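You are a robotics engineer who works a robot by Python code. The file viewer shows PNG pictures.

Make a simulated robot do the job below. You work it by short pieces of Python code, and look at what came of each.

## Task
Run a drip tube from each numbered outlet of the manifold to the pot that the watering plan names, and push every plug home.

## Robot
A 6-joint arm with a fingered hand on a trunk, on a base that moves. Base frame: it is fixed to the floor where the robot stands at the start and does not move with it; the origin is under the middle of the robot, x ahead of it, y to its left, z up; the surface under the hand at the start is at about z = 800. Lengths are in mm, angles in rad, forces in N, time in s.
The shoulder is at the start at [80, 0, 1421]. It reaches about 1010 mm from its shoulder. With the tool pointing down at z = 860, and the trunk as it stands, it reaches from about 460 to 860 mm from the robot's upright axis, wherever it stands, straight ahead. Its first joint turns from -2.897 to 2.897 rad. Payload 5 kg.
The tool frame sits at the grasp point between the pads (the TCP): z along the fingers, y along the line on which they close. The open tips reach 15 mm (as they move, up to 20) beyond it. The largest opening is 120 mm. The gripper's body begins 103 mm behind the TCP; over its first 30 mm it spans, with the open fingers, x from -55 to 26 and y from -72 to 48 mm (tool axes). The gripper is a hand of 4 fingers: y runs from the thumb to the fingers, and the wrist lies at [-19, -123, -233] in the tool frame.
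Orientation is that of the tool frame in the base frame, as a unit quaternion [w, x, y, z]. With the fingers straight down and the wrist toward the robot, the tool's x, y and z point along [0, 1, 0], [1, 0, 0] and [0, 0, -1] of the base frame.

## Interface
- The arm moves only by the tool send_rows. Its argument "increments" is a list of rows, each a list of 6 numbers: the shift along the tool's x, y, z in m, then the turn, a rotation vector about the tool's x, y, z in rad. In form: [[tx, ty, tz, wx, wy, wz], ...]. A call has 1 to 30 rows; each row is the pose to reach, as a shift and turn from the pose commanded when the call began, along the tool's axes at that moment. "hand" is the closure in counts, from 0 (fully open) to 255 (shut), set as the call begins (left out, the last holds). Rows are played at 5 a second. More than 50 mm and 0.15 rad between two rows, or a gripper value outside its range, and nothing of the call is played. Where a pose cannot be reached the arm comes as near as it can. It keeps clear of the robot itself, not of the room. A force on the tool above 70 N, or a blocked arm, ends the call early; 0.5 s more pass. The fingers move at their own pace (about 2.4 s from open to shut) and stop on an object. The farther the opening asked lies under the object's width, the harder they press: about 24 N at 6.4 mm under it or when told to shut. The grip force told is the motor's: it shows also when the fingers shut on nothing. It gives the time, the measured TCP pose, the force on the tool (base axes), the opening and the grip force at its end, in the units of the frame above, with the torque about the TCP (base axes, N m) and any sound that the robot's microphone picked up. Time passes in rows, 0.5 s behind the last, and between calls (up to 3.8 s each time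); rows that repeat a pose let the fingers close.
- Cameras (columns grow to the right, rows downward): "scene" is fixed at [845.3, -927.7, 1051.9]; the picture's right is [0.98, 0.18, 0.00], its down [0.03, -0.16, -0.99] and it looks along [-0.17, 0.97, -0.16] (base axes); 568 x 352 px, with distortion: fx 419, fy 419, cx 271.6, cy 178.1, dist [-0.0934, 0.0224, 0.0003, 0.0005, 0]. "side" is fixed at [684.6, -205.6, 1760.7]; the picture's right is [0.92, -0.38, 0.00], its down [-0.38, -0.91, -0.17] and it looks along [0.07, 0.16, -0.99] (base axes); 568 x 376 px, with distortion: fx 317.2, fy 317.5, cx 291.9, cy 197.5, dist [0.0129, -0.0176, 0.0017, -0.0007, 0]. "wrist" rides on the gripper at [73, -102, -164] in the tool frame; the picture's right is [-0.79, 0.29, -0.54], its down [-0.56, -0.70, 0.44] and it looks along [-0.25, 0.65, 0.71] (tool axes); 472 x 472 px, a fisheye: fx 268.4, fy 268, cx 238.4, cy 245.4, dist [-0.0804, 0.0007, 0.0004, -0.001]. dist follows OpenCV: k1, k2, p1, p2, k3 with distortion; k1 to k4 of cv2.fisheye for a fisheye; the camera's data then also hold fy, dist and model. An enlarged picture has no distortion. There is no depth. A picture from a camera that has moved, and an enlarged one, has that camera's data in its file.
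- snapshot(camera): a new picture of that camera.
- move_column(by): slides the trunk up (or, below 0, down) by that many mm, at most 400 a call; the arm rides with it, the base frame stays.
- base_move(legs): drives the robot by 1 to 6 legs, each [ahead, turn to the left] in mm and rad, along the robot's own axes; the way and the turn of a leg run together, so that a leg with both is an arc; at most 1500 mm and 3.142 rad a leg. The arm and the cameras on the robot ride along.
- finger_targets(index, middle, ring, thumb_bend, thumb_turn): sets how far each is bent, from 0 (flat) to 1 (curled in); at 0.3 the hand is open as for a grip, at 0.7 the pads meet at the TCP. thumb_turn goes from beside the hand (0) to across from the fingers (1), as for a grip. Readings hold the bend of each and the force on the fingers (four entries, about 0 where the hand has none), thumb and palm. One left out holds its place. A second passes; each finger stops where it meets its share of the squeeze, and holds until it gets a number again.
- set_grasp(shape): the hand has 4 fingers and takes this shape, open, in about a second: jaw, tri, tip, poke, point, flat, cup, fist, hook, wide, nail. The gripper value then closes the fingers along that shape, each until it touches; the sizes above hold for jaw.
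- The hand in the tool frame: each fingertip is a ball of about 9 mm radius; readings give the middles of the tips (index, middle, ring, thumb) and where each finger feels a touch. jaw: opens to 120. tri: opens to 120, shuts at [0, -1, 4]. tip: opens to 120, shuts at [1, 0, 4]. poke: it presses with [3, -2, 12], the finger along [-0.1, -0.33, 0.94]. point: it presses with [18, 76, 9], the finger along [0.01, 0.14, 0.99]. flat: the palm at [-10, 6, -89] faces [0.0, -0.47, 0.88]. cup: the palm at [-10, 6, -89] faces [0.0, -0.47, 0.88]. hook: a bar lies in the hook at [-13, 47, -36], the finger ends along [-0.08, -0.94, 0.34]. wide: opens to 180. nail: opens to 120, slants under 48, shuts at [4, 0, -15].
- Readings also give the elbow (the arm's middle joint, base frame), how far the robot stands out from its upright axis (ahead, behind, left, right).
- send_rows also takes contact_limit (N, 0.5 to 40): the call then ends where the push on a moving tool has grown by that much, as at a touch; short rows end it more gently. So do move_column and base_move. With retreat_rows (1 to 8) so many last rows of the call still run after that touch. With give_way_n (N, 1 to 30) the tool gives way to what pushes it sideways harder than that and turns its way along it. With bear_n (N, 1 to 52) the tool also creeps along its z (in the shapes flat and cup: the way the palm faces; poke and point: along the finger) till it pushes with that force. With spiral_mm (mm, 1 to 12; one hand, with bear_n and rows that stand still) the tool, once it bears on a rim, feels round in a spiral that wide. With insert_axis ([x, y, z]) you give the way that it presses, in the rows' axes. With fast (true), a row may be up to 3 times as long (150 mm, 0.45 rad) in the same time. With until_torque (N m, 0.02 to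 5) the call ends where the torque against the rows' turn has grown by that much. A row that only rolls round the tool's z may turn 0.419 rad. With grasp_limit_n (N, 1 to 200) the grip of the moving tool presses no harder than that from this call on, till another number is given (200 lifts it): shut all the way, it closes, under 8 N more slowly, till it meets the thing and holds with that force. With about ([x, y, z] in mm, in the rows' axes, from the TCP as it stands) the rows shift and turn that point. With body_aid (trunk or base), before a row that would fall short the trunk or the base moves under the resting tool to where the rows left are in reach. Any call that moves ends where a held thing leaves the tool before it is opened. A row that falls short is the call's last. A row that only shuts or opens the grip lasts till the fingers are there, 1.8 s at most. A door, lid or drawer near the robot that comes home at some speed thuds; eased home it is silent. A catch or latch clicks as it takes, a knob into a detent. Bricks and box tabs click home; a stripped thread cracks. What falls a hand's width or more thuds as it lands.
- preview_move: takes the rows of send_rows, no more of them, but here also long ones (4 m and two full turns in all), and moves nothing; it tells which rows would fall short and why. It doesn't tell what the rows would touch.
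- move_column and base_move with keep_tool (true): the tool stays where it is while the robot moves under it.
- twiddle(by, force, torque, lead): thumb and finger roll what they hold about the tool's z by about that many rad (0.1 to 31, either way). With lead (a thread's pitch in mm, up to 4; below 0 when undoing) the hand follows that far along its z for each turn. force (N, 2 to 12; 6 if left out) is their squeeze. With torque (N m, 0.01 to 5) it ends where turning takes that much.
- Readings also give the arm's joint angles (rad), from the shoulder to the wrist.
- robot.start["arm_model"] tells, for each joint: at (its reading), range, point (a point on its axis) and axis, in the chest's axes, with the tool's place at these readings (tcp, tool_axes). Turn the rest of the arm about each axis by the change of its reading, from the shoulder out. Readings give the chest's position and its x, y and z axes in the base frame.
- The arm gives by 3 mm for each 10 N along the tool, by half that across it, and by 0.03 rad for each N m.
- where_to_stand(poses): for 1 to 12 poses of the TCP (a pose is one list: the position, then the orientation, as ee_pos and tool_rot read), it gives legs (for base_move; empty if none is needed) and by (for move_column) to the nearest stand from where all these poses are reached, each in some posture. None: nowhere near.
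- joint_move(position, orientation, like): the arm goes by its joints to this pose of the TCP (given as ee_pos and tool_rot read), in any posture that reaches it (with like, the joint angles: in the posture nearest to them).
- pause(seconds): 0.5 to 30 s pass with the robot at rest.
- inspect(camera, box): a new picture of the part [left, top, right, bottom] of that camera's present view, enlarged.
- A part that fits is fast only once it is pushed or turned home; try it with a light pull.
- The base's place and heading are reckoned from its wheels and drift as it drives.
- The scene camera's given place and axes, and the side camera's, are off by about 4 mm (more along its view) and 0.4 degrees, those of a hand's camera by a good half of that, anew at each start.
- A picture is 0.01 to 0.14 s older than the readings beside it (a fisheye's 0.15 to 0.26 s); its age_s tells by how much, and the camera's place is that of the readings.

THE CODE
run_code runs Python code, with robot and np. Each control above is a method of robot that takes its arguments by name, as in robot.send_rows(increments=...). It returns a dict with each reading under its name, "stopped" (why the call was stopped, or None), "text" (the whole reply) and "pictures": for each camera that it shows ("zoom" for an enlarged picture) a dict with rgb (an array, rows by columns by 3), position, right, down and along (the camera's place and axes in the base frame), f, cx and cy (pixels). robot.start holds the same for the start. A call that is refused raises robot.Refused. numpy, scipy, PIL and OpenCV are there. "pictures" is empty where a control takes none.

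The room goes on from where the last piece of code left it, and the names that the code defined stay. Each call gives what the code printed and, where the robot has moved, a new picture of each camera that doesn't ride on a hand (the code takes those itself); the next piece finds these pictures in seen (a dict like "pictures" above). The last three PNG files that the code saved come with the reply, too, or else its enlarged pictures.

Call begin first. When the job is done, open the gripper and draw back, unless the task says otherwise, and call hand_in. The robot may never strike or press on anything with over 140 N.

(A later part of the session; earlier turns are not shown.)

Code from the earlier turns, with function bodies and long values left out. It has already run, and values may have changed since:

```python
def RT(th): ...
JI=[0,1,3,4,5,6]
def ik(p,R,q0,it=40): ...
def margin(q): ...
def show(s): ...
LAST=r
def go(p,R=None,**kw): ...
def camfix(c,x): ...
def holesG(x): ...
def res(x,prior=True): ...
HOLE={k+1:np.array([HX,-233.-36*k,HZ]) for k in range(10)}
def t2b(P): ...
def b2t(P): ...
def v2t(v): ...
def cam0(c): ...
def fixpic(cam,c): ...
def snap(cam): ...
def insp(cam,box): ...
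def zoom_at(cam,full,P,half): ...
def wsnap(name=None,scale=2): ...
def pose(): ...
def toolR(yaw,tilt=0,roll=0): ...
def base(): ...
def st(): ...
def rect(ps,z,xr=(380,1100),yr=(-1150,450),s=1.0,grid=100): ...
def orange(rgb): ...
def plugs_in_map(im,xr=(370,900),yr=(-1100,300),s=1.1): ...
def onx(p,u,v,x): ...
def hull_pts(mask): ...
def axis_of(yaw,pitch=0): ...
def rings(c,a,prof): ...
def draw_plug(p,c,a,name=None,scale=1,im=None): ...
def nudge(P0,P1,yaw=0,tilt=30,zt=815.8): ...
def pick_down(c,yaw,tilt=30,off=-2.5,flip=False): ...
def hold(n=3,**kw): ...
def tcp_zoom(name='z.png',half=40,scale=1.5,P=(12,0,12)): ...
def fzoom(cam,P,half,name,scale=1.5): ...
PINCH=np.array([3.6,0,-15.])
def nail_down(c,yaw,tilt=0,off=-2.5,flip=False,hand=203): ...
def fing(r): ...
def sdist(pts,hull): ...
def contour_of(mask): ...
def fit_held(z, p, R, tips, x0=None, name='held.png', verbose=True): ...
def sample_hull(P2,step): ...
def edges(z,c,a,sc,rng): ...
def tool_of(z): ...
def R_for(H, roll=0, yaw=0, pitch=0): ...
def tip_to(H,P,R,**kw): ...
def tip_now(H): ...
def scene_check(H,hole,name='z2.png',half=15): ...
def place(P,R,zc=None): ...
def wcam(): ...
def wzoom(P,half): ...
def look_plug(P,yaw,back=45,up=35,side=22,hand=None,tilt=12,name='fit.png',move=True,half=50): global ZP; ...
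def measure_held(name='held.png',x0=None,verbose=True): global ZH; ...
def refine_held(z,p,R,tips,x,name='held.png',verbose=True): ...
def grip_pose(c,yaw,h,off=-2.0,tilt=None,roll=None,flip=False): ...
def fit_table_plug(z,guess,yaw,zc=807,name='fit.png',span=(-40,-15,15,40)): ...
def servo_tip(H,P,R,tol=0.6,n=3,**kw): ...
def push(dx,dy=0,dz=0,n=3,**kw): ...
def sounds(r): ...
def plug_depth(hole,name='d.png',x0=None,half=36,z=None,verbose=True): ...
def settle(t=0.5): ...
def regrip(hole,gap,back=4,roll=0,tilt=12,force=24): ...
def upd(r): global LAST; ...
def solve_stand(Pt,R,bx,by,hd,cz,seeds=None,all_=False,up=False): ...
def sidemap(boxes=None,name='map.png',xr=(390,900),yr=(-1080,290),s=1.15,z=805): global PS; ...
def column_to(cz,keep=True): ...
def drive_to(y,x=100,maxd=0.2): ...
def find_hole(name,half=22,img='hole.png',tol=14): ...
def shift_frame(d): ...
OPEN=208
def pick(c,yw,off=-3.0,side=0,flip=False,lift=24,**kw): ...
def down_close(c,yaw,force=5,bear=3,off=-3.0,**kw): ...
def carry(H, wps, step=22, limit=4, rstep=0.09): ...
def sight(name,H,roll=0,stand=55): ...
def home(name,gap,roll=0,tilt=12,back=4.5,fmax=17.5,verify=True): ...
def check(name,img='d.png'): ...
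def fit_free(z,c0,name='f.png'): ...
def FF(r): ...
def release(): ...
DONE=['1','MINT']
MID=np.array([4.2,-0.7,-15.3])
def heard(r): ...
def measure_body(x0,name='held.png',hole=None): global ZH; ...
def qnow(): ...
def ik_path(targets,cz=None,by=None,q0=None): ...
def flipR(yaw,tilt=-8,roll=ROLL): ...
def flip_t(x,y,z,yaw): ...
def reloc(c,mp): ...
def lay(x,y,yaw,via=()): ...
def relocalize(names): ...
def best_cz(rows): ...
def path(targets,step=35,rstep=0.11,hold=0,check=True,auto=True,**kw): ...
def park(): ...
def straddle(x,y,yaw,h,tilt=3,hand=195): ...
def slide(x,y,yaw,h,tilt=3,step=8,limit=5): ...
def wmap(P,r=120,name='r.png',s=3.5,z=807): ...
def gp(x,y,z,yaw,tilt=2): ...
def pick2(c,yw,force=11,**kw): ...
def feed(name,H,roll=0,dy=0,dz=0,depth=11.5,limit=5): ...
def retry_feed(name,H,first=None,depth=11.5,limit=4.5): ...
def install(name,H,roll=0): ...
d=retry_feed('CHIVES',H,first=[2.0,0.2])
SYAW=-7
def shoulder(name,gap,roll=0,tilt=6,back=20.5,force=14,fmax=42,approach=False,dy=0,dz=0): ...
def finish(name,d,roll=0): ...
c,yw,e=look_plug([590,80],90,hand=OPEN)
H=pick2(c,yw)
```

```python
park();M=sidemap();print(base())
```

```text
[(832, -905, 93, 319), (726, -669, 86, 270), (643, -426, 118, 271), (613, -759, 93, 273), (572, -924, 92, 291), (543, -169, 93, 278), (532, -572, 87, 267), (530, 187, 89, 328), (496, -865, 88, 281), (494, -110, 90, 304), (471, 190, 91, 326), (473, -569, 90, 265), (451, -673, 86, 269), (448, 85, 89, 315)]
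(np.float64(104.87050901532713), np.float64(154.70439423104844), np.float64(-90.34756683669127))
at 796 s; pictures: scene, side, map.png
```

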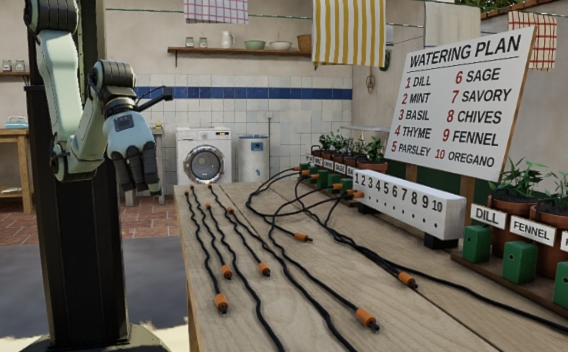

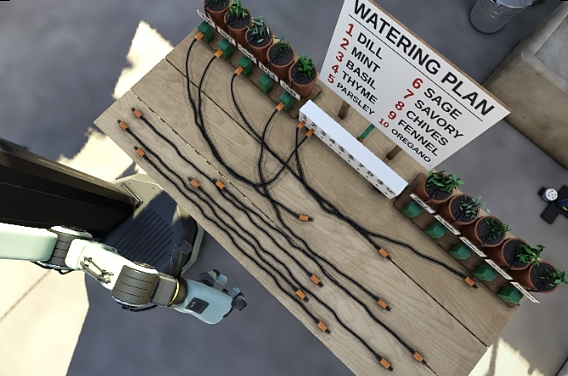

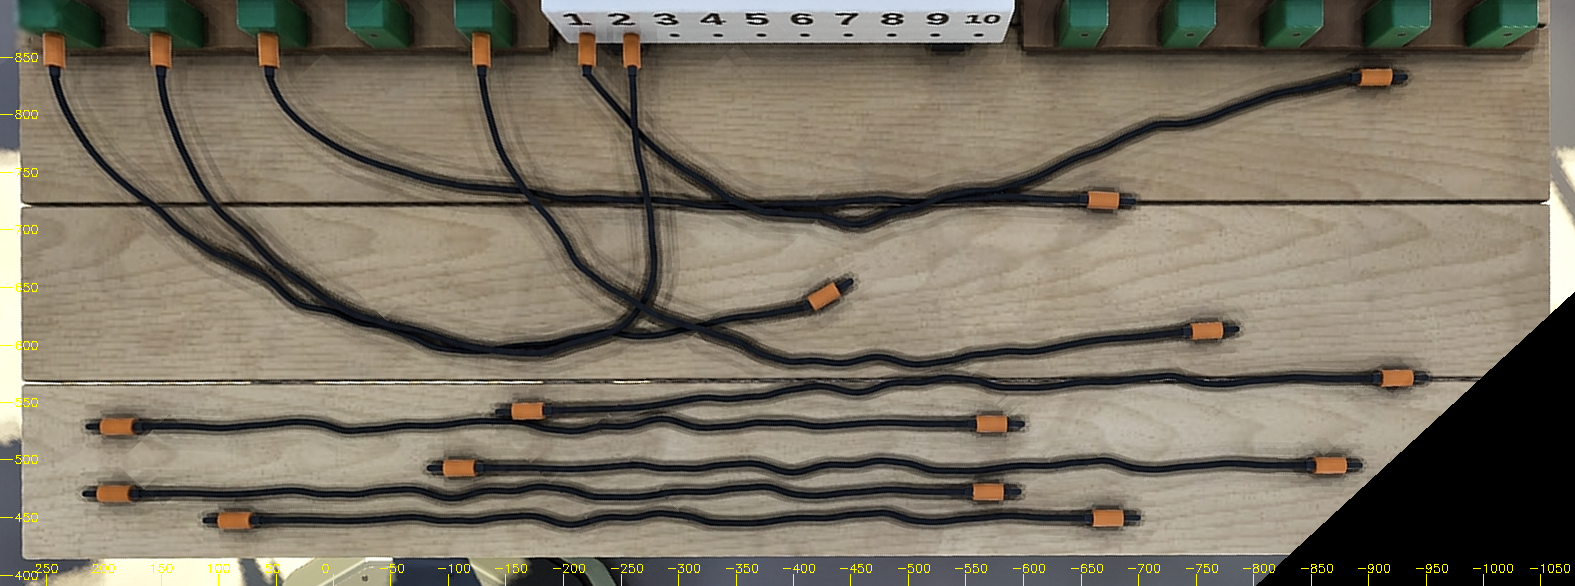

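```python
drive_to(-175)
go(HOLE[4]+[-85,0,35],toolR(0,25),step=40);settle(0.7)
P=find_hole(3,half=22,tol=16);shift_frame(P-HOLE[3])
P=find_hole(5,half=18,tol=10)
st()
print(PINCH,MID)
```

```text
base [ 103.8 -171.4  -90. ]
  hole 3 [1.5 6.4 0. ] size 8.5 ray [0.37, -0.24, -0.9]
  hole 5 [-0.1 -0.1  0. ] size 7.6 ray [0.34, -0.49, -0.81]
t 802 tcp [ 769.  -347.2  885.1] yaw -0.0 tilt 24.9 F [ 0.2 -0.4 -0.3] open 23.4 gf 0.0 q [-1.63, 0.5, 1.52, -0.67, -1.61, 1.61] base 102 -178 -89.9 cz 1317.0
[  3.6   0.  -15. ] [  4.2  -0.7 -15.3]
at 802 s; pictures: scene, side, hole.png
```

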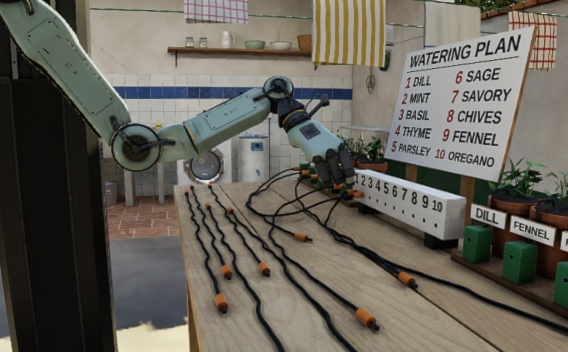

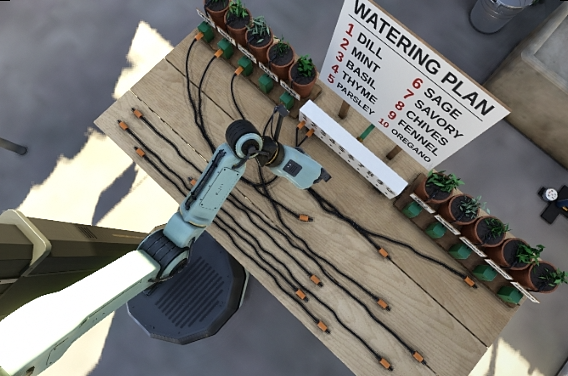

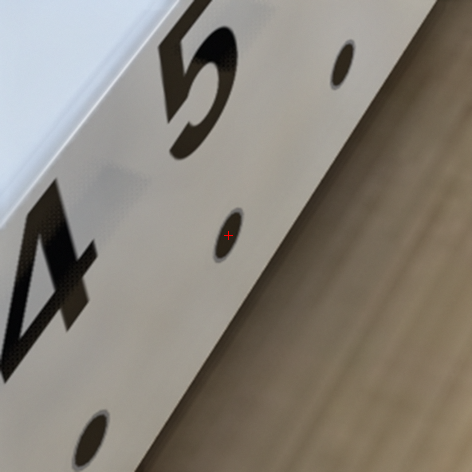

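```python
def look2(P,pyaw,hyaw,hand=OPEN,up=40,half=55,**kw):
    a=axis_of(hyaw);l=np.array([-a[1],a[0],0])
    p,R=pose();t=np.array([P[0],P[1],807])-a*45+l*22+[0,0,up]
    tg=[]
    if np.linalg.norm((t-p)[:2])>120: tg=[(np.array([p[0],p[1],max(p[2],885)]),R),(np.array([t[0],t[1],885]),toolR(hyaw,12))]
    path(tg+[(t,toolR(hyaw,12))],step=40,rstep=0.12,hand=hand)
    c,yw,e=look_plug(P,pyaw,move=False,half=half);print('plug',c,'yaw %.1f err %.2f'%(yw,e));return c,yw
c,yw=look2((613,-759),-87,30)
st()
for hy in (-60,-45,90,120,150):
    p,R=grip_pose(c,hy,4,0,tilt=3,roll=0)
    print(hy,best_cz([(p,R)]))
```

```text
plug [ 612.2 -759.4  807. ] yaw -87.5 err 0.21
t 806 tcp [ 563.7 -761.5  849.4] yaw 29.9 tilt 12.3 F [-0.3  0.1  0. ] open 23.4 gf 0.0 q [-0.67, 0.48, 1.49, 0.08, -1.3, 0.22] base 102 -178 -89.9 cz 1317.0
-60 (0.15, 1200)
-45 (0.26, 1290)
90 (0.47, 1320)
120 (0.25, 1170)
150 (-1.0, 1320)
at 806 s; pictures: scene, side, fit.png
```

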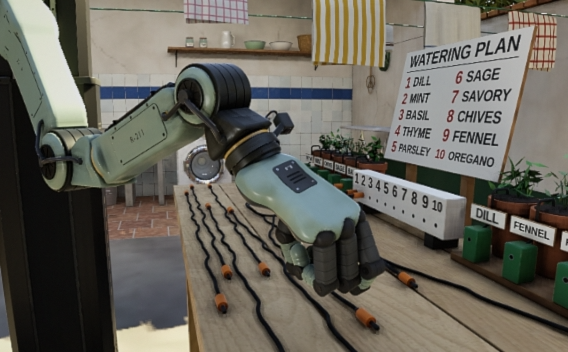

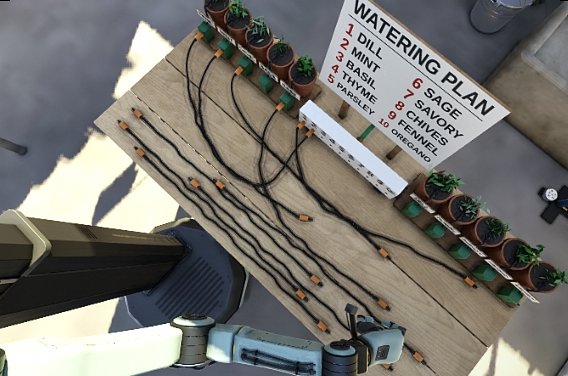

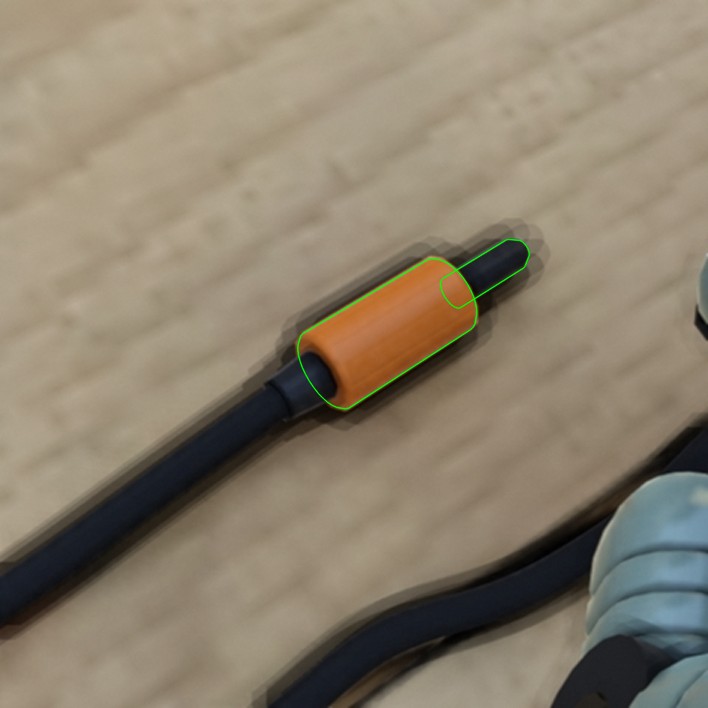

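```python
def swivel(c,y0,y1,h0=-50,h1=None,rad=45,lead=10.5,h=3.5,hand=195):
    N=c-21*axis_of(y0);sg=np.sign(y1-y0)
    if h1 is None: h1=y1
    P=N+rad*axis_of(y0);straddle(P[0],P[1],h0,h,hand=hand)
    tg=[]
    for t in np.linspace(0,1,7):
        th=y0+(y1-y0)*t;hy=h0+(h1-h0)*t
        P=N+rad*axis_of(th)+lead*axis_of(th+sg*90)
        tg.append(grip_pose(P,hy,h,0,tilt=3,roll=0))
    r=path(tg,step=8,rstep=0.07,contact_limit=5);print('  swivelled',FF(r),r['stopped'])
    p,R=pose();go(p-4*axis_of(y1+sg*90)+[0,0,3],R,step=5);go(pose()[0]+[0,0,28],R,step=14)
    return N+21*axis_of(y1)
column_to(1240)
c1=swivel(c,yw,-25)
c,yw=look2(c1,-25,-10)
```

```text
straddle at [ 613.8 -781.5  814.3] False
  trunk -> 1200
  swivelled [-0.3  0.5  0.2] None
plug [ 612.7 -758.6  807. ] yaw -87.4 err 0.20
at 821 s; pictures: scene, side, fit.png
```

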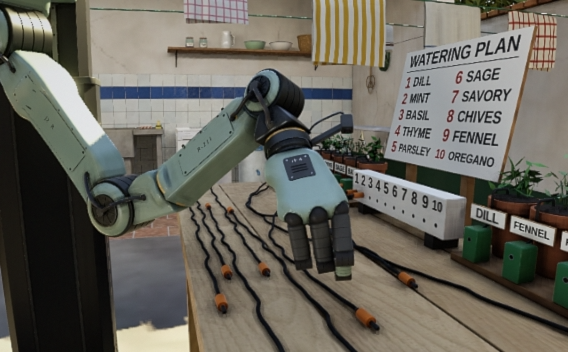

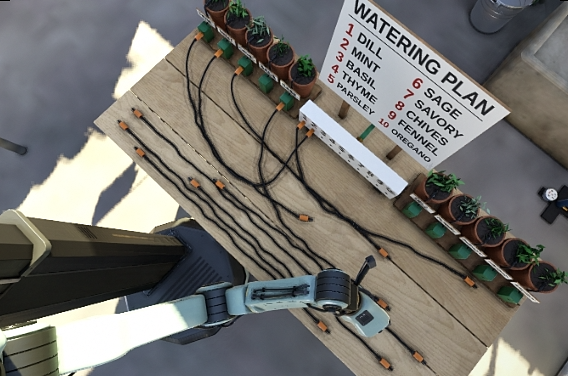

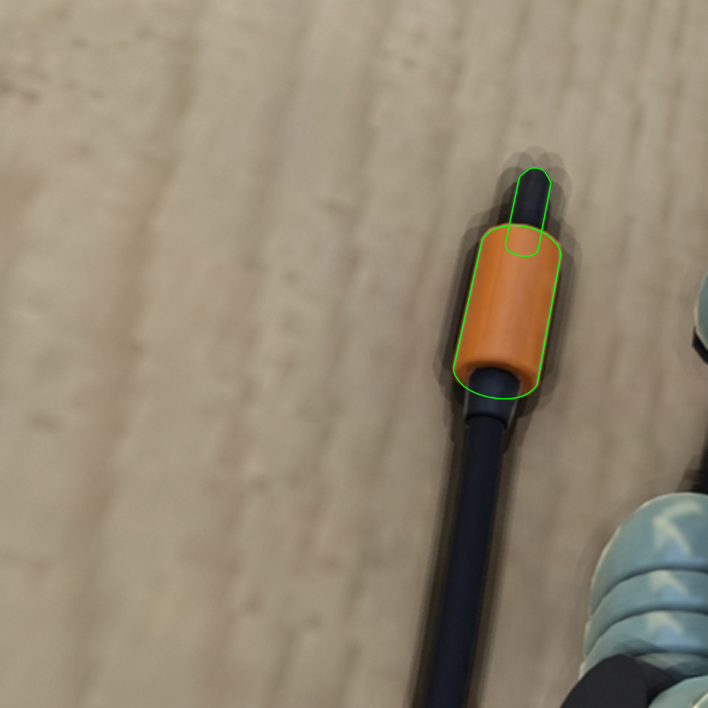

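```python
def swivel(c,y0,y1,h0=-50,h1=None,rad=38,h=3.0,hand=195,fi=0,clear=19,end=13):
    N=c-21*axis_of(y0);sg=np.sign(y1-y0)
    if h1 is None: h1=y1
    hold(2,hand=hand);F=np.array(LAST['fingertips'][fi],float);print('  finger',F)
    def ps(th,hy,off,hh):
        p,R=grip_pose([0,0],hy,hh,0,tilt=3,roll=0);f=p+R@F
        Q=N+rad*axis_of(th)-off*axis_of(th+sg*90)
        return p+np.array([Q[0]-f[0],Q[1]-f[1],0]),R
    path([ps(y0,h0,clear,45)],step=40,rstep=0.12);go(*ps(y0,h0,clear,14),step=12)
    r=go(*ps(y0,h0,clear,h),step=2.5,contact_limit=3);print('  down at',pose()[0]+pose()[1]@PINCH,r['stopped'] is not None,r.get('touch'))
    tg=[ps(y0+(y1-y0)*t,h0+(h1-h0)*t,end,h) for t in np.linspace(0,1,7)]
    r=path(tg,step=8,rstep=0.07,contact_limit=5);print('  swivelled',FF(r),r['stopped'])
    p,R=pose();go(p-4*axis_of(y1+sg*90)+[0,0,3],R,step=5);go(pose()[0]+[0,0,28],R,step=14)
    return N+21*axis_of(y1)
c1=swivel(c,yw,-25)
c,yw=look2(c1,-25,-10)
```

```text
finger [  4.8  23.1 -13.7]
  down at [ 611.1 -761.9  815.5] False None
  swivelled [ 0.6 -0.6  0.8] None
plug [ 640.1 -744.8  807. ] yaw -67.2 err 0.23
at 833 s; pictures: scene, side, fit.png
```

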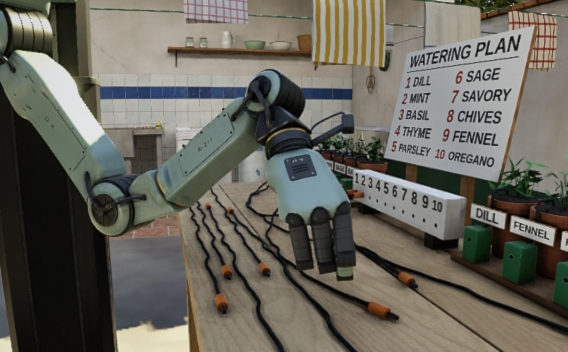

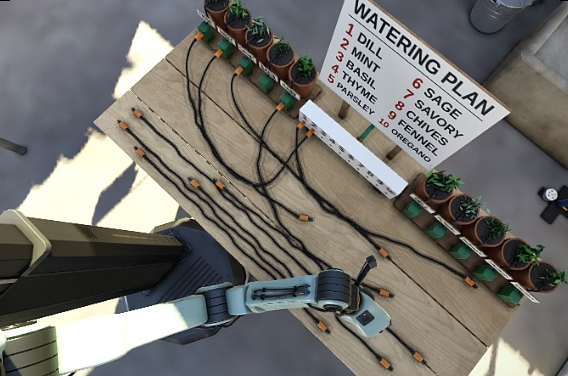

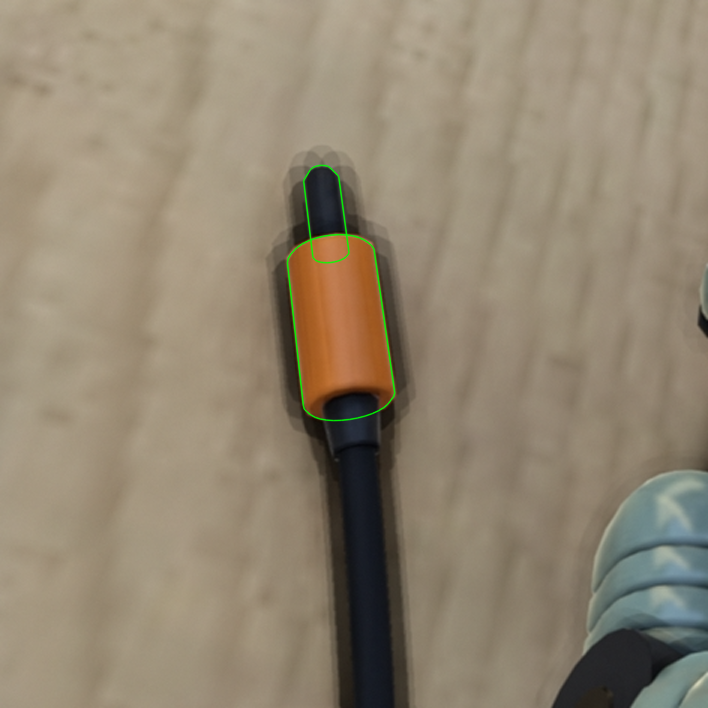

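```python
for hy in (-67,-60,-55,-50):
    for ro in (-2,):
        print(hy,ro,best_cz([grip_pose(c,hy,24,-3,roll=ro),grip_pose(c,hy,-2,-3,roll=ro)]))
st()
```

```text
-67 -2 (-1.0, 1200)
-60 -2 (0.11, 1170)
-55 -2 (0.17, 1200)
-50 -2 (0.17, 1200)
t 833 tcp [ 590.4 -718.8  846.6] yaw -10.1 tilt 12.2 F [-1.1 -1.   0. ] open 22.2 gf 0.0 q [-0.94, 0.6, 1.64, -0.49, -1.73, 0.97] base 102 -178 -89.9 cz 1201.3
at 833 s; pictures: none, as the robot has not moved
```

```python
def twist(c,y0,y1,skew0=15,lock=46,h=2.5,hand=205):
    N=c-21*axis_of(y0);sg=np.sign(y1-y0)
    path([grip_pose(c,y0+sg*skew0,40,0,tilt=3,roll=0)],step=40,rstep=0.12,hand=hand)
    go(*grip_pose(c,y0+sg*skew0,16,0,tilt=3,roll=0),step=12)
    r=go(*grip_pose(c,y0+sg*skew0,h,0,tilt=3,roll=0),step=2.5,contact_limit=3);print('  down at',pose()[0]+pose()[1]@PINCH,r['stopped'] is not None,r.get('touch'))
    if r['stopped']: raise RuntimeError('blocked')
    tg=[grip_pose(N+21*axis_of(th),th+sg*lock,h,0,tilt=3,roll=0) for th in np.linspace(y0,y1,6)]
    r=path(tg,step=8,rstep=0.08,contact_limit=5);print('  twisted',FF(r),r['stopped'])
    c1=N+21*axis_of(y1)
    go(*grip_pose(c1,y1+sg*(lock-22),h+1,0,tilt=3,roll=0),rstep=0.1);go(pose()[0]+[0,0,30],step=10)
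    return c1
c1=twist(c,yw,-25)
c,yw=look2(c1,-25,-20)
```

```text
down at [ 639.6 -744.7  814.1] False None
  twisted [-0.8  0.   1.2] None
plug [ 629. -743.  807.] yaw -71.6 err 0.20
at 846 s; pictures: scene, side, fit.png
```

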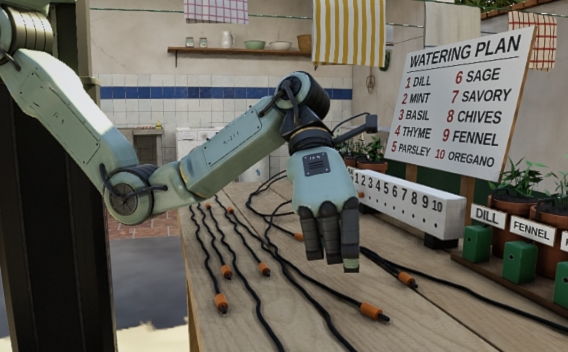

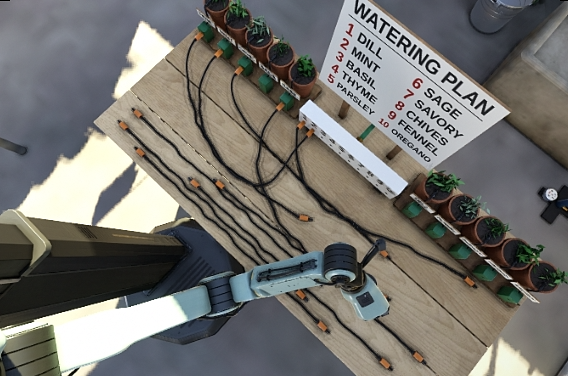

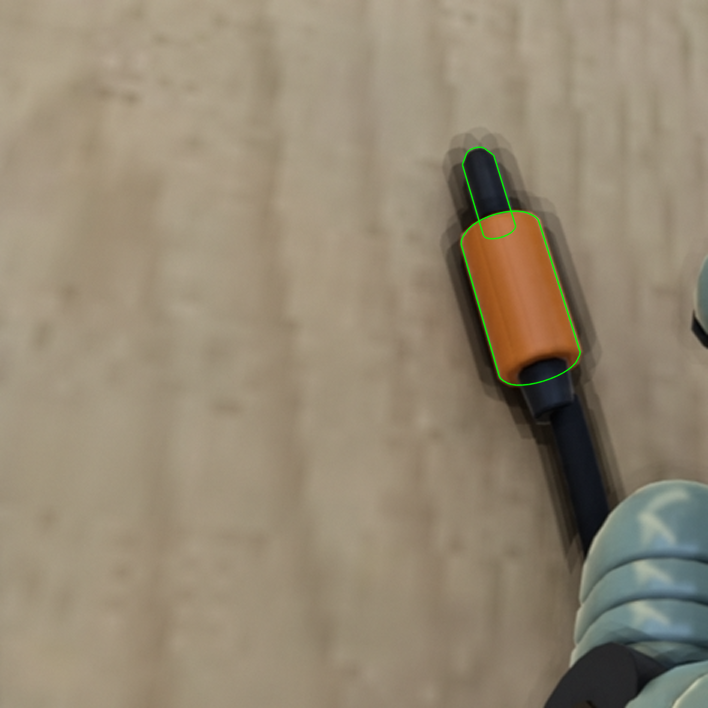

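```python
def reach(p,R,bx,by,hd,cz,q0=None):
    Rb=RT(np.radians(hd));q,ok=ik(Rb.T@(p-[bx,by,cz]),Rb.T@R,qnow() if q0 is None else q0,60)
    return (round(min(margin(q),q[3]-0.3),2) if ok else -1),q
for hy in (-60,-72,-80,-90):
    for by in (-100,-178,-260):
        out=[]
        for ti in (7,0,-6):
          best=max(((reach(*grip_pose(c,hy,0,-3,tilt=ti),102,by,-90,cz),cz) for cz in (1130,1170,1230,1290,1350)),key=lambda t:t[0][0])
          out.append((ti,best[0][0],best[1],np.round(best[0][1],2)[JI].tolist() if ti==7 else ''))
        print(hy,by,out)
```

```text
-60 -100 [(7, -1, 1130, [-0.94, 1.41, 0.03, -0.65, -1.64, 2.05]), (0, -1, 1130, ''), (-6, -1, 1130, '')]
-60 -178 [(7, 0.11, 1170, [-1.02, 1.08, 0.63, -0.68, -1.9, 1.95]), (0, np.float64(0.02), 1130, ''), (-6, -1, 1130, '')]
-60 -260 [(7, 0.17, 1290, [-1.13, 0.89, 0.66, -0.64, -1.84, 2.13]), (0, 0.02, 1230, ''), (-6, np.float64(0.03), 1230, '')]
-72 -100 [(7, -1, 1130, [-0.93, 1.42, 0.03, -0.58, -1.76, 2.22]), (0, -1, 1130, ''), (-6, -1, 1130, '')]
-72 -178 [(7, -1, 1130, [-1.01, 1.35, 0.18, -0.6, -1.87, 2.23]), (0, -1, 1130, ''), (-6, -1, 1130, '')]
-72 -260 [(7, 0.02, 1230, [-1.11, 1.02, 0.58, -0.59, -1.98, 2.27]), (0, -1, 1130, ''), (-6, -1, 1130, '')]
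-80 -100 [(7, -1, 1130, [-0.92, 1.42, 0.03, -0.52, -1.83, 2.34]), (0, -1, 1130, ''), (-6, -1, 1130, '')]
-80 -178 [(7, -1, 1130, [-1.0, 1.41, 0.03, -0.53, -1.86, 2.4]), (0, -1, 1130, ''), (-6, -1, 1130, '')]
-80 -260 [(7, -1, 1130, [-1.1, 1.13, 0.64, -0.6, -2.01, 2.28]), (0, -1, 1130, ''), (-6, -1, 1130, '')]
-90 -100 [(7, -1, 1130, [-0.91, 1.42, 0.03, -0.46, -1.83, 2.49]), (0, -1, 1130, ''), (-6, -1, 1130, '')]
-90 -178 [(7, -1, 1130, [-0.99, 1.41, 0.04, -0.46, -1.87, 2.54]), (0, -1, 1130, ''), (-6, -1, 1130, '')]
-90 -260 [(7, -1, 1130, [-1.08, 1.43, 0.03, -0.43, -1.97, 2.64]), (0, -1, 1130, ''), (-6, -1, 1130, '')]
at 846 s; pictures: none, as the robot has not moved
```

```python
def swivel(c,y0,y1,h0=-50,h1=None,back=21,at=17,h=2.5,hand=195,fi=0,clear=19,end=13):
    N=c-back*axis_of(y0);sg=np.sign(y1-y0);rad=back+at
    if h1 is None: h1=y1
    hold(2,hand=hand);F=np.array(LAST['fingertips'][fi],float)
    def ps(th,hy,off,hh):
        p,R=grip_pose([0,0],hy,hh,0,tilt=3,roll=0);f=p+R@F
        Q=N+rad*axis_of(th)-off*axis_of(th+sg*90)
        return p+np.array([Q[0]-f[0],Q[1]-f[1],0]),R
    path([ps(y0,h0,clear,45)],step=40,rstep=0.12);go(*ps(y0,h0,clear,14),step=12)
    r=go(*ps(y0,h0,clear,h),step=2.5,contact_limit=3);print('  down at',pose()[0]+pose()[1]@PINCH,r['stopped'] is not None,r.get('touch'))
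    tg=[ps(y0+(y1-y0)*t,h0+(h1-h0)*t,end,h) for t in np.linspace(0,1,7)]
    r=path(tg,step=8,rstep=0.07,contact_limit=5);print('  swivelled',FF(r),r['stopped'])
    settle(0.6);tcp_zoom('z1.png',P=(5,0,-12),half=60)
    p,R=pose();go(p-4*axis_of(y1+sg*90)+[0,0,3],R,step=5);go(pose()[0]+[0,0,28],R,step=14)
    return N+back*axis_of(y1)
c1=swivel(c,yw,-25,h0=-52,h1=-25,back=62,at=15)
c,yw=look2(c1,-40,-25)
```

```text
down at [ 632.9 -746.2  813.3] False None
  swivelled [ 0.5 -0.   0.7] None
plug [ 679.2 -720.9  807. ] yaw -50.9 err 0.20
at 860 s; pictures: scene, side, z1.png, fit.png
```

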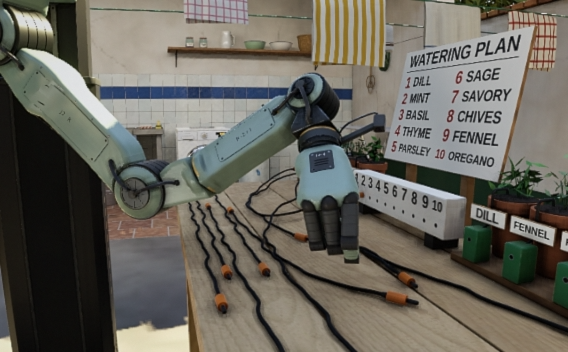

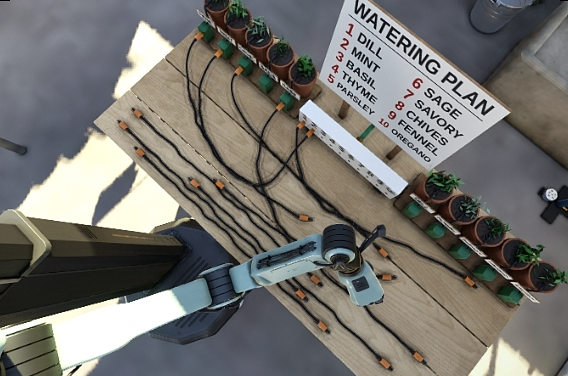

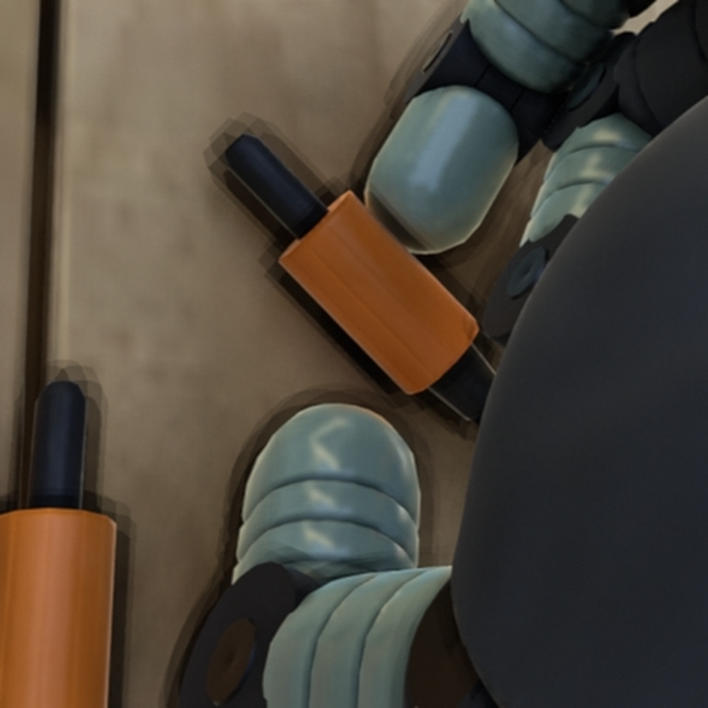

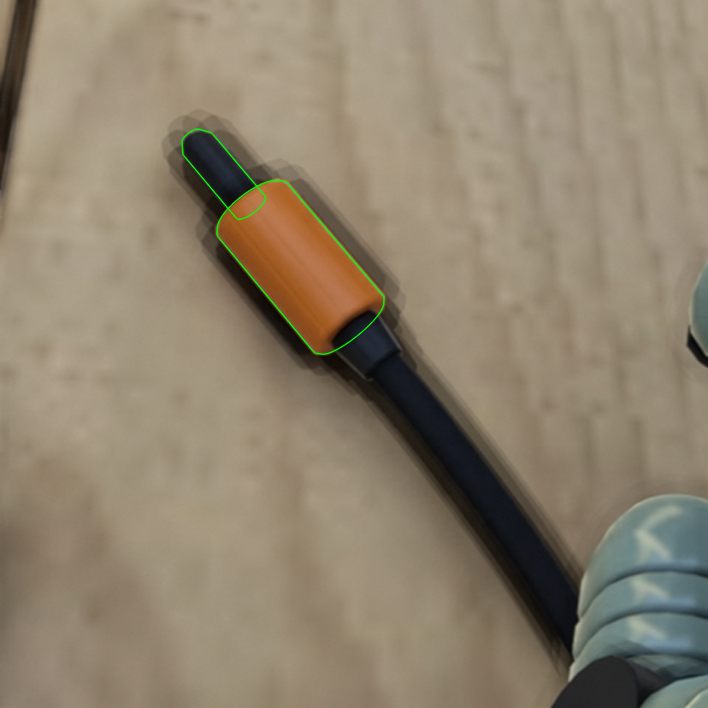

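```python
m=best_cz([grip_pose(c,yw,24,-3),grip_pose(c,yw,-2,-3)]);print(m)
for cz in (1170,1200,1230,1260): print(cz,ik_path([grip_pose(c,yw,24,-3),grip_pose(c,yw,-2,-3)],cz))
if m[0]>0.05:
    column_to(m[1]);H=pick2(c,yw)
```

```text
(0.1, 1170)
1170 [0.18, 0.17]
1200 [0.15, -1.0]
1230 [-1.0, -1.0]
1260 [-1.0, -1.0]
  down: pinch height 809.5 [None, None, None, [-1.8, -17.2, -6.9]]
  ff [3.6, 0.0, 0.0, 0.0, 3.6, 0.0] tips [6.3, 12.0, -14.5] [2.6, -15.8, -16.9] touch [[5.2, 5.3, -14.2], None, None, [3.0, -8.4, -15.9]]
  opening 8.2
  t 871.6 held c [  6.7  -1.7 -10.6] yaw -0.7 pitch -7.5 tip [35.4 -2.  -6.8] n 54 70 err 0.23 tips [5.3, 11.5, -13.6] [2.6, -15.8, -16.9]
  gf 11.1
at 872 s; pictures: scene, side, h0.png
```

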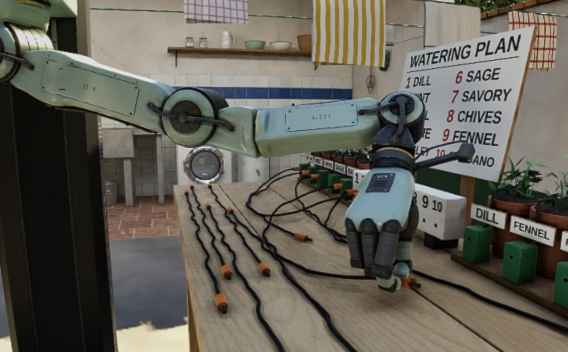

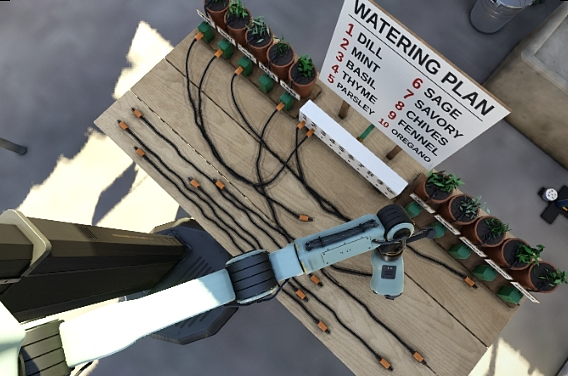

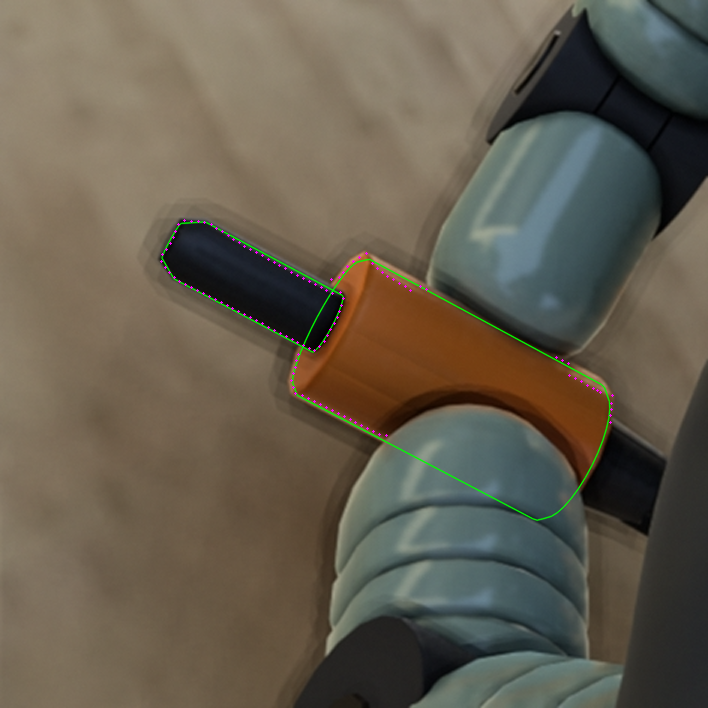

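```python
carry(H,[(690,-700,860,-40),(735,-620,885,-15),(765,-500,885,0)],limit=None);st()
H=measure_held('h0.png',x0=H['x'])
column_to(1255)
```

```text
t 875 tcp [ 758.2 -500.9  875.6] yaw -0.6 tilt 7.8 F [-0.6  0.8  0.3] open 6.3 gf 11.0 q [-1.37, 0.84, 1.4, -0.64, -1.89, 1.11] base 102 -178 -89.9 cz 1169.5
  t 874.9 held c [  7.4  -2.5 -11.8] yaw -3.6 pitch -4.3 tip [36.3 -4.3 -9.7] n 53 71 err 0.05 tips [5.3, 11.5, -13.6] [2.6, -15.8, -16.9]
at 878 s; pictures: scene, side, h0.png
```

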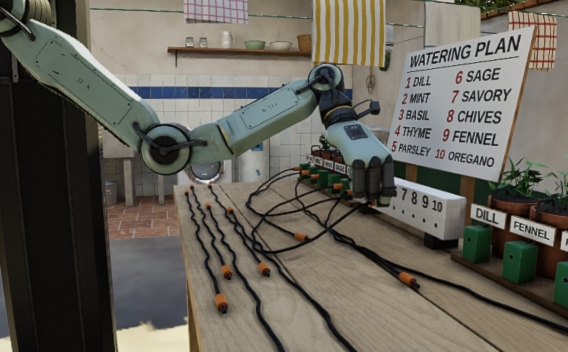

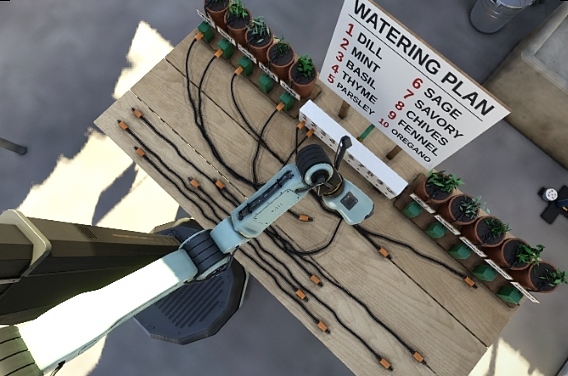

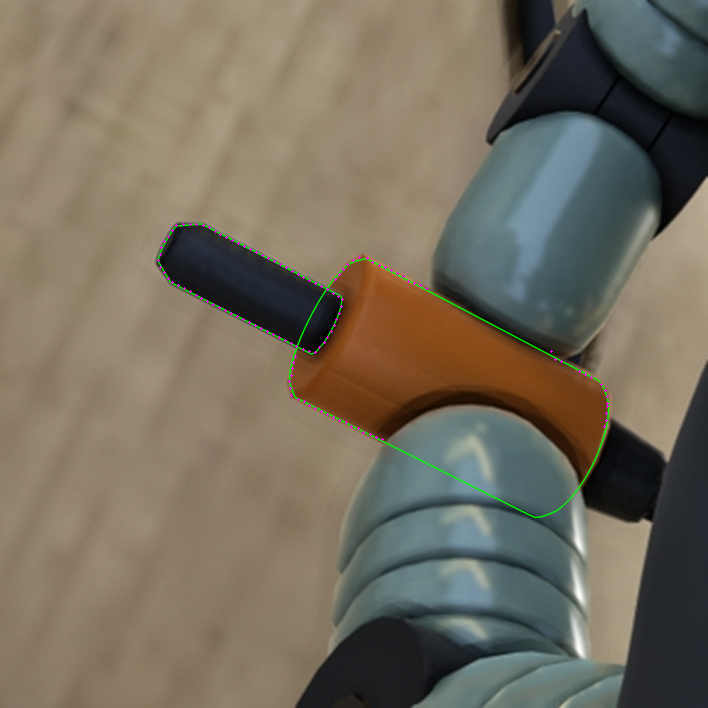

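```python
carry(H,[(770,-400,890,0),(765,-325,880,0),(765,-310,865,0)],limit=None)
H=measure_held('h0.png',x0=H['x'])
install(3,H,24)
```

```text
t 880.5 held c [  7.5  -2.6 -11.3] yaw -5.2 pitch -3.6 tip [36.3 -5.3 -9.5] n 47 71 err 0.06 tips [5.8, 11.0, -13.6] [2.8, -14.7, -17.1]
  hole 3 [ 1.  -0.4  0. ] size 7.5 ray [0.27, -0.33, -0.9]
  t 883.0 held c [  7.2  -2.4 -10.4] yaw -5.4 pitch -5.9 tip [35.9 -5.1 -7.4] n 57 71 err 0.07 tips [5.8, 11.0, -13.6] [2.8, -14.7, -17.1]
  t 886.2 held c [ 6.8 -2.4 -9.6] yaw -7.1 pitch -6.3 tip [35.5 -6.  -6.4] n 57 71 err 0.09 tips [5.8, 11.0, -13.6] [1.4, -15.5, -16.6]
  at -4: err [-0.5 -0.1 -0.9] [ 0.4 -0.5  0.6]
  fed: depth [ 0.2  0.6 -0.5] F [-1.7  0.3  0. ] stopped gf 10.5
  retry [-1.2  1.4] depth [-0.7 -1.8  0.7] F [0.4 0.2 0. ] gf 10.8
  retry [-2.  -0.6] depth [ 2.1 -1.6 -2.7] F [-0.4  0.2 -0.7] gf 10.8
  retry [0.9 1.9] depth [1.7 0.3 1. ] F [-0.8 -0.5  0.5] gf 10.4
  retry [ 1.4 -1.6] depth [ 2.6  0.7 -2.8] F [ 1.  -0.2  0.7] gf 10.9
  retry [-0.7 -2. ] depth [ 8.9 -0.5 -2.5] F [-2.6 -0.2  0.4] gf 11.2
  regrip open 0.0 at [ 0.3 -1.5  0.7] F [-0.1 -0.1 -0.1]
   ff [0.0, 0.1, 0.1, 0.1, 0.0, 0.0] [5.8, 3.5, -14.2] [2.4, -9.0, -16.7] None F [-0.4  0.3 -0.6]
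  push 1.9:0 4.1:-0 5.7:0 7.2:-0 9.9:0 10.7:-0 13.3:0 15.3:0 16.9:0 19.8:0 22.1:-0 lat [-0.3 -0.3] snap False
Traceback (most recent call last):
  File "code84", line 25, in finish
    release();g=check(name)
                ~~~~~^^^^^^
  File "code49", line 22, in check
    return plug_depth(hole,img)
  File "code41", line 9, in plug_depth
    co=contour_of(m*roi);sc=((hole-z['position'])@z['along'])/z['f']
  File "code25", line 11, in contour_of
    c=max(cs,key=cv2.contourArea)[:,0].astype(float);return ((c+.5)/3-.5)[::6]
      ~~~^^^^^^^^^^^^^^^^^^^^^^^^
ValueError: max() iterable argument is empty
at 937 s; pictures: scene, side, hole.png, h0.png
```

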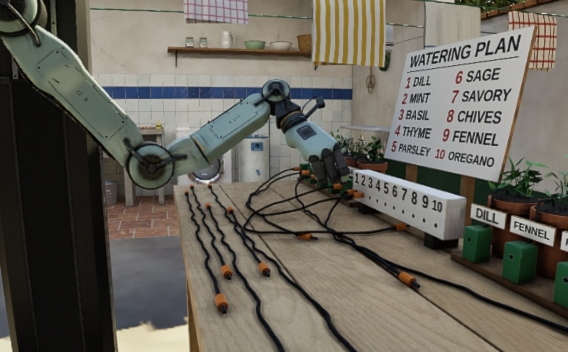

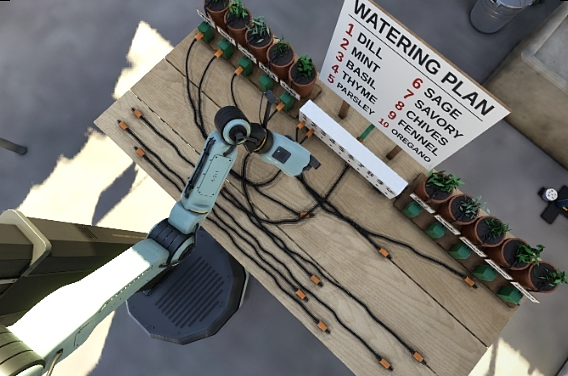

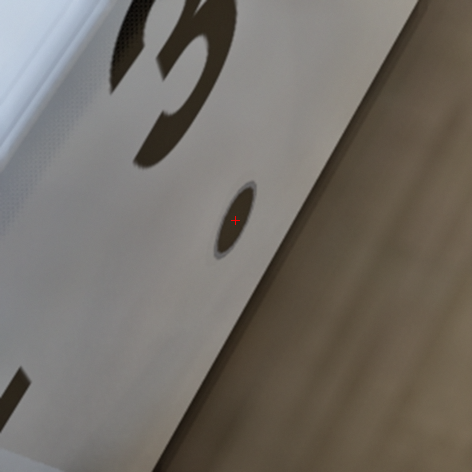

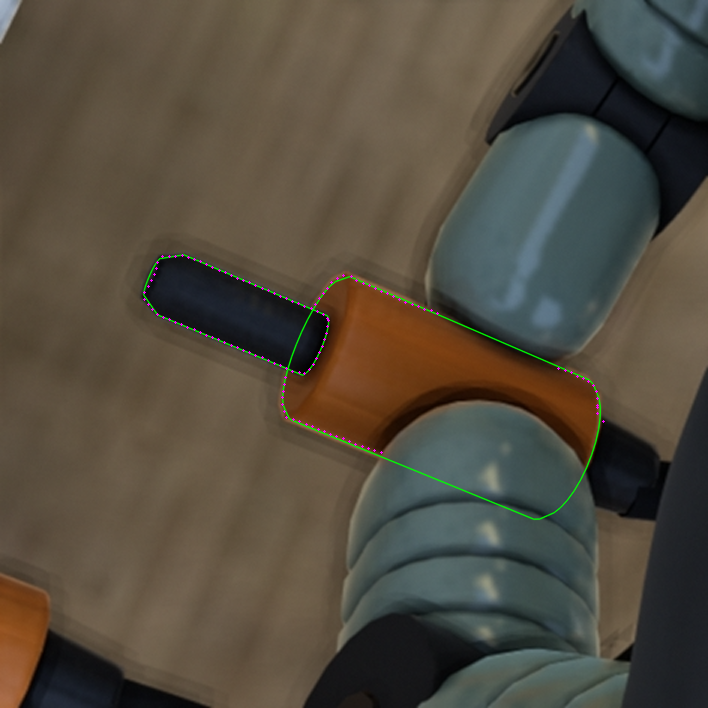

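```python
MISHAP=['T5 plug dropped from outlet-3 height to table at t~915']
park();M=sidemap();fzoom('scene',[830,-470,807],70,'s1.png')
```

```text
[(832, -905, 92, 325), (727, -669, 95, 293), (571, -924, 92, 288), (543, -169, 91, 296), (532, -572, 89, 282), (530, 187, 90, 318), (496, -865, 89, 285), (494, -110, 92, 299), (472, 190, 90, 313), (473, -569, 90, 265), (451, -673, 87, 269), (448, 85, 89, 313)]
at 943 s; pictures: scene, side, map.png, s1.png
```

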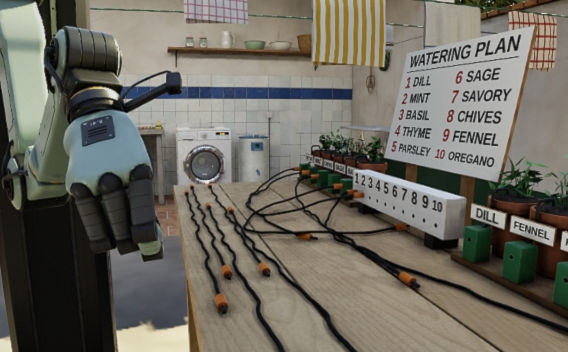

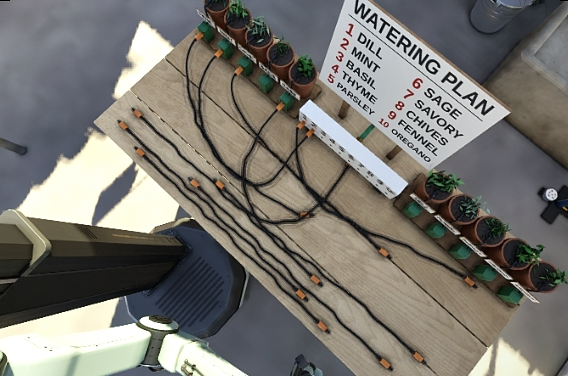

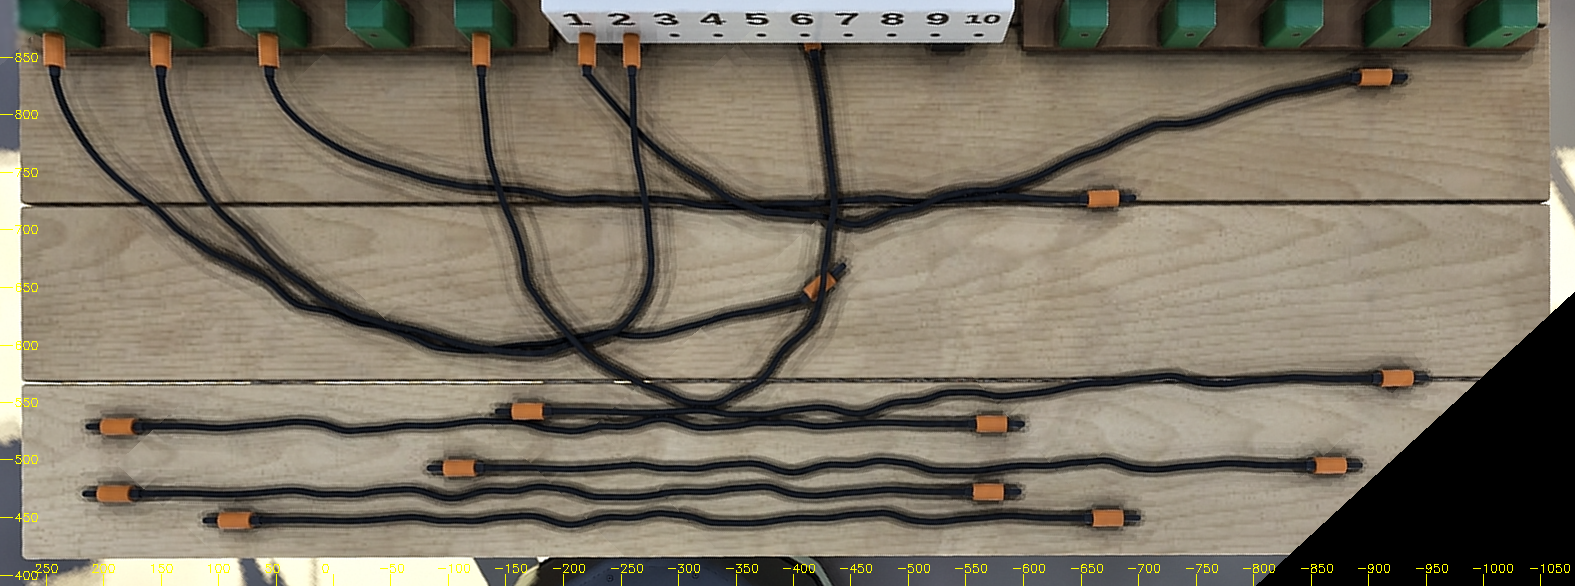

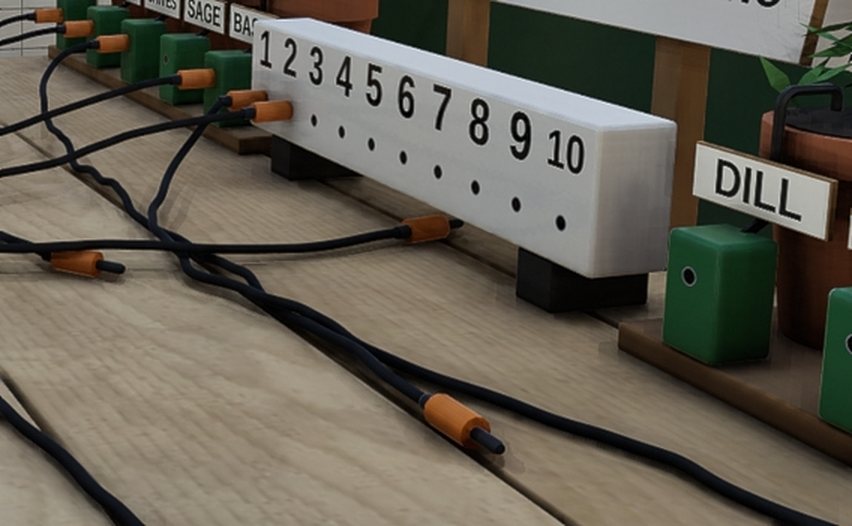

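```python
path([(np.array([560,-520,900.]),toolR(10,12)),(np.array([745,-410,865.]),toolR(0,15))],step=45,hand=195)
wmap((790,-425),r=90,s=4);st()
```

```text
t 946 tcp [ 745.  -412.2  866.8] yaw -0.0 tilt 15.1 F [-0.6  0.2 -0.3] open 27.5 gf 0.0 q [-1.52, 0.53, 1.44, -0.63, -1.65, 1.44] base 101 -177 -89.9 cz 1319.9
at 946 s; pictures: scene, side, r.png
```

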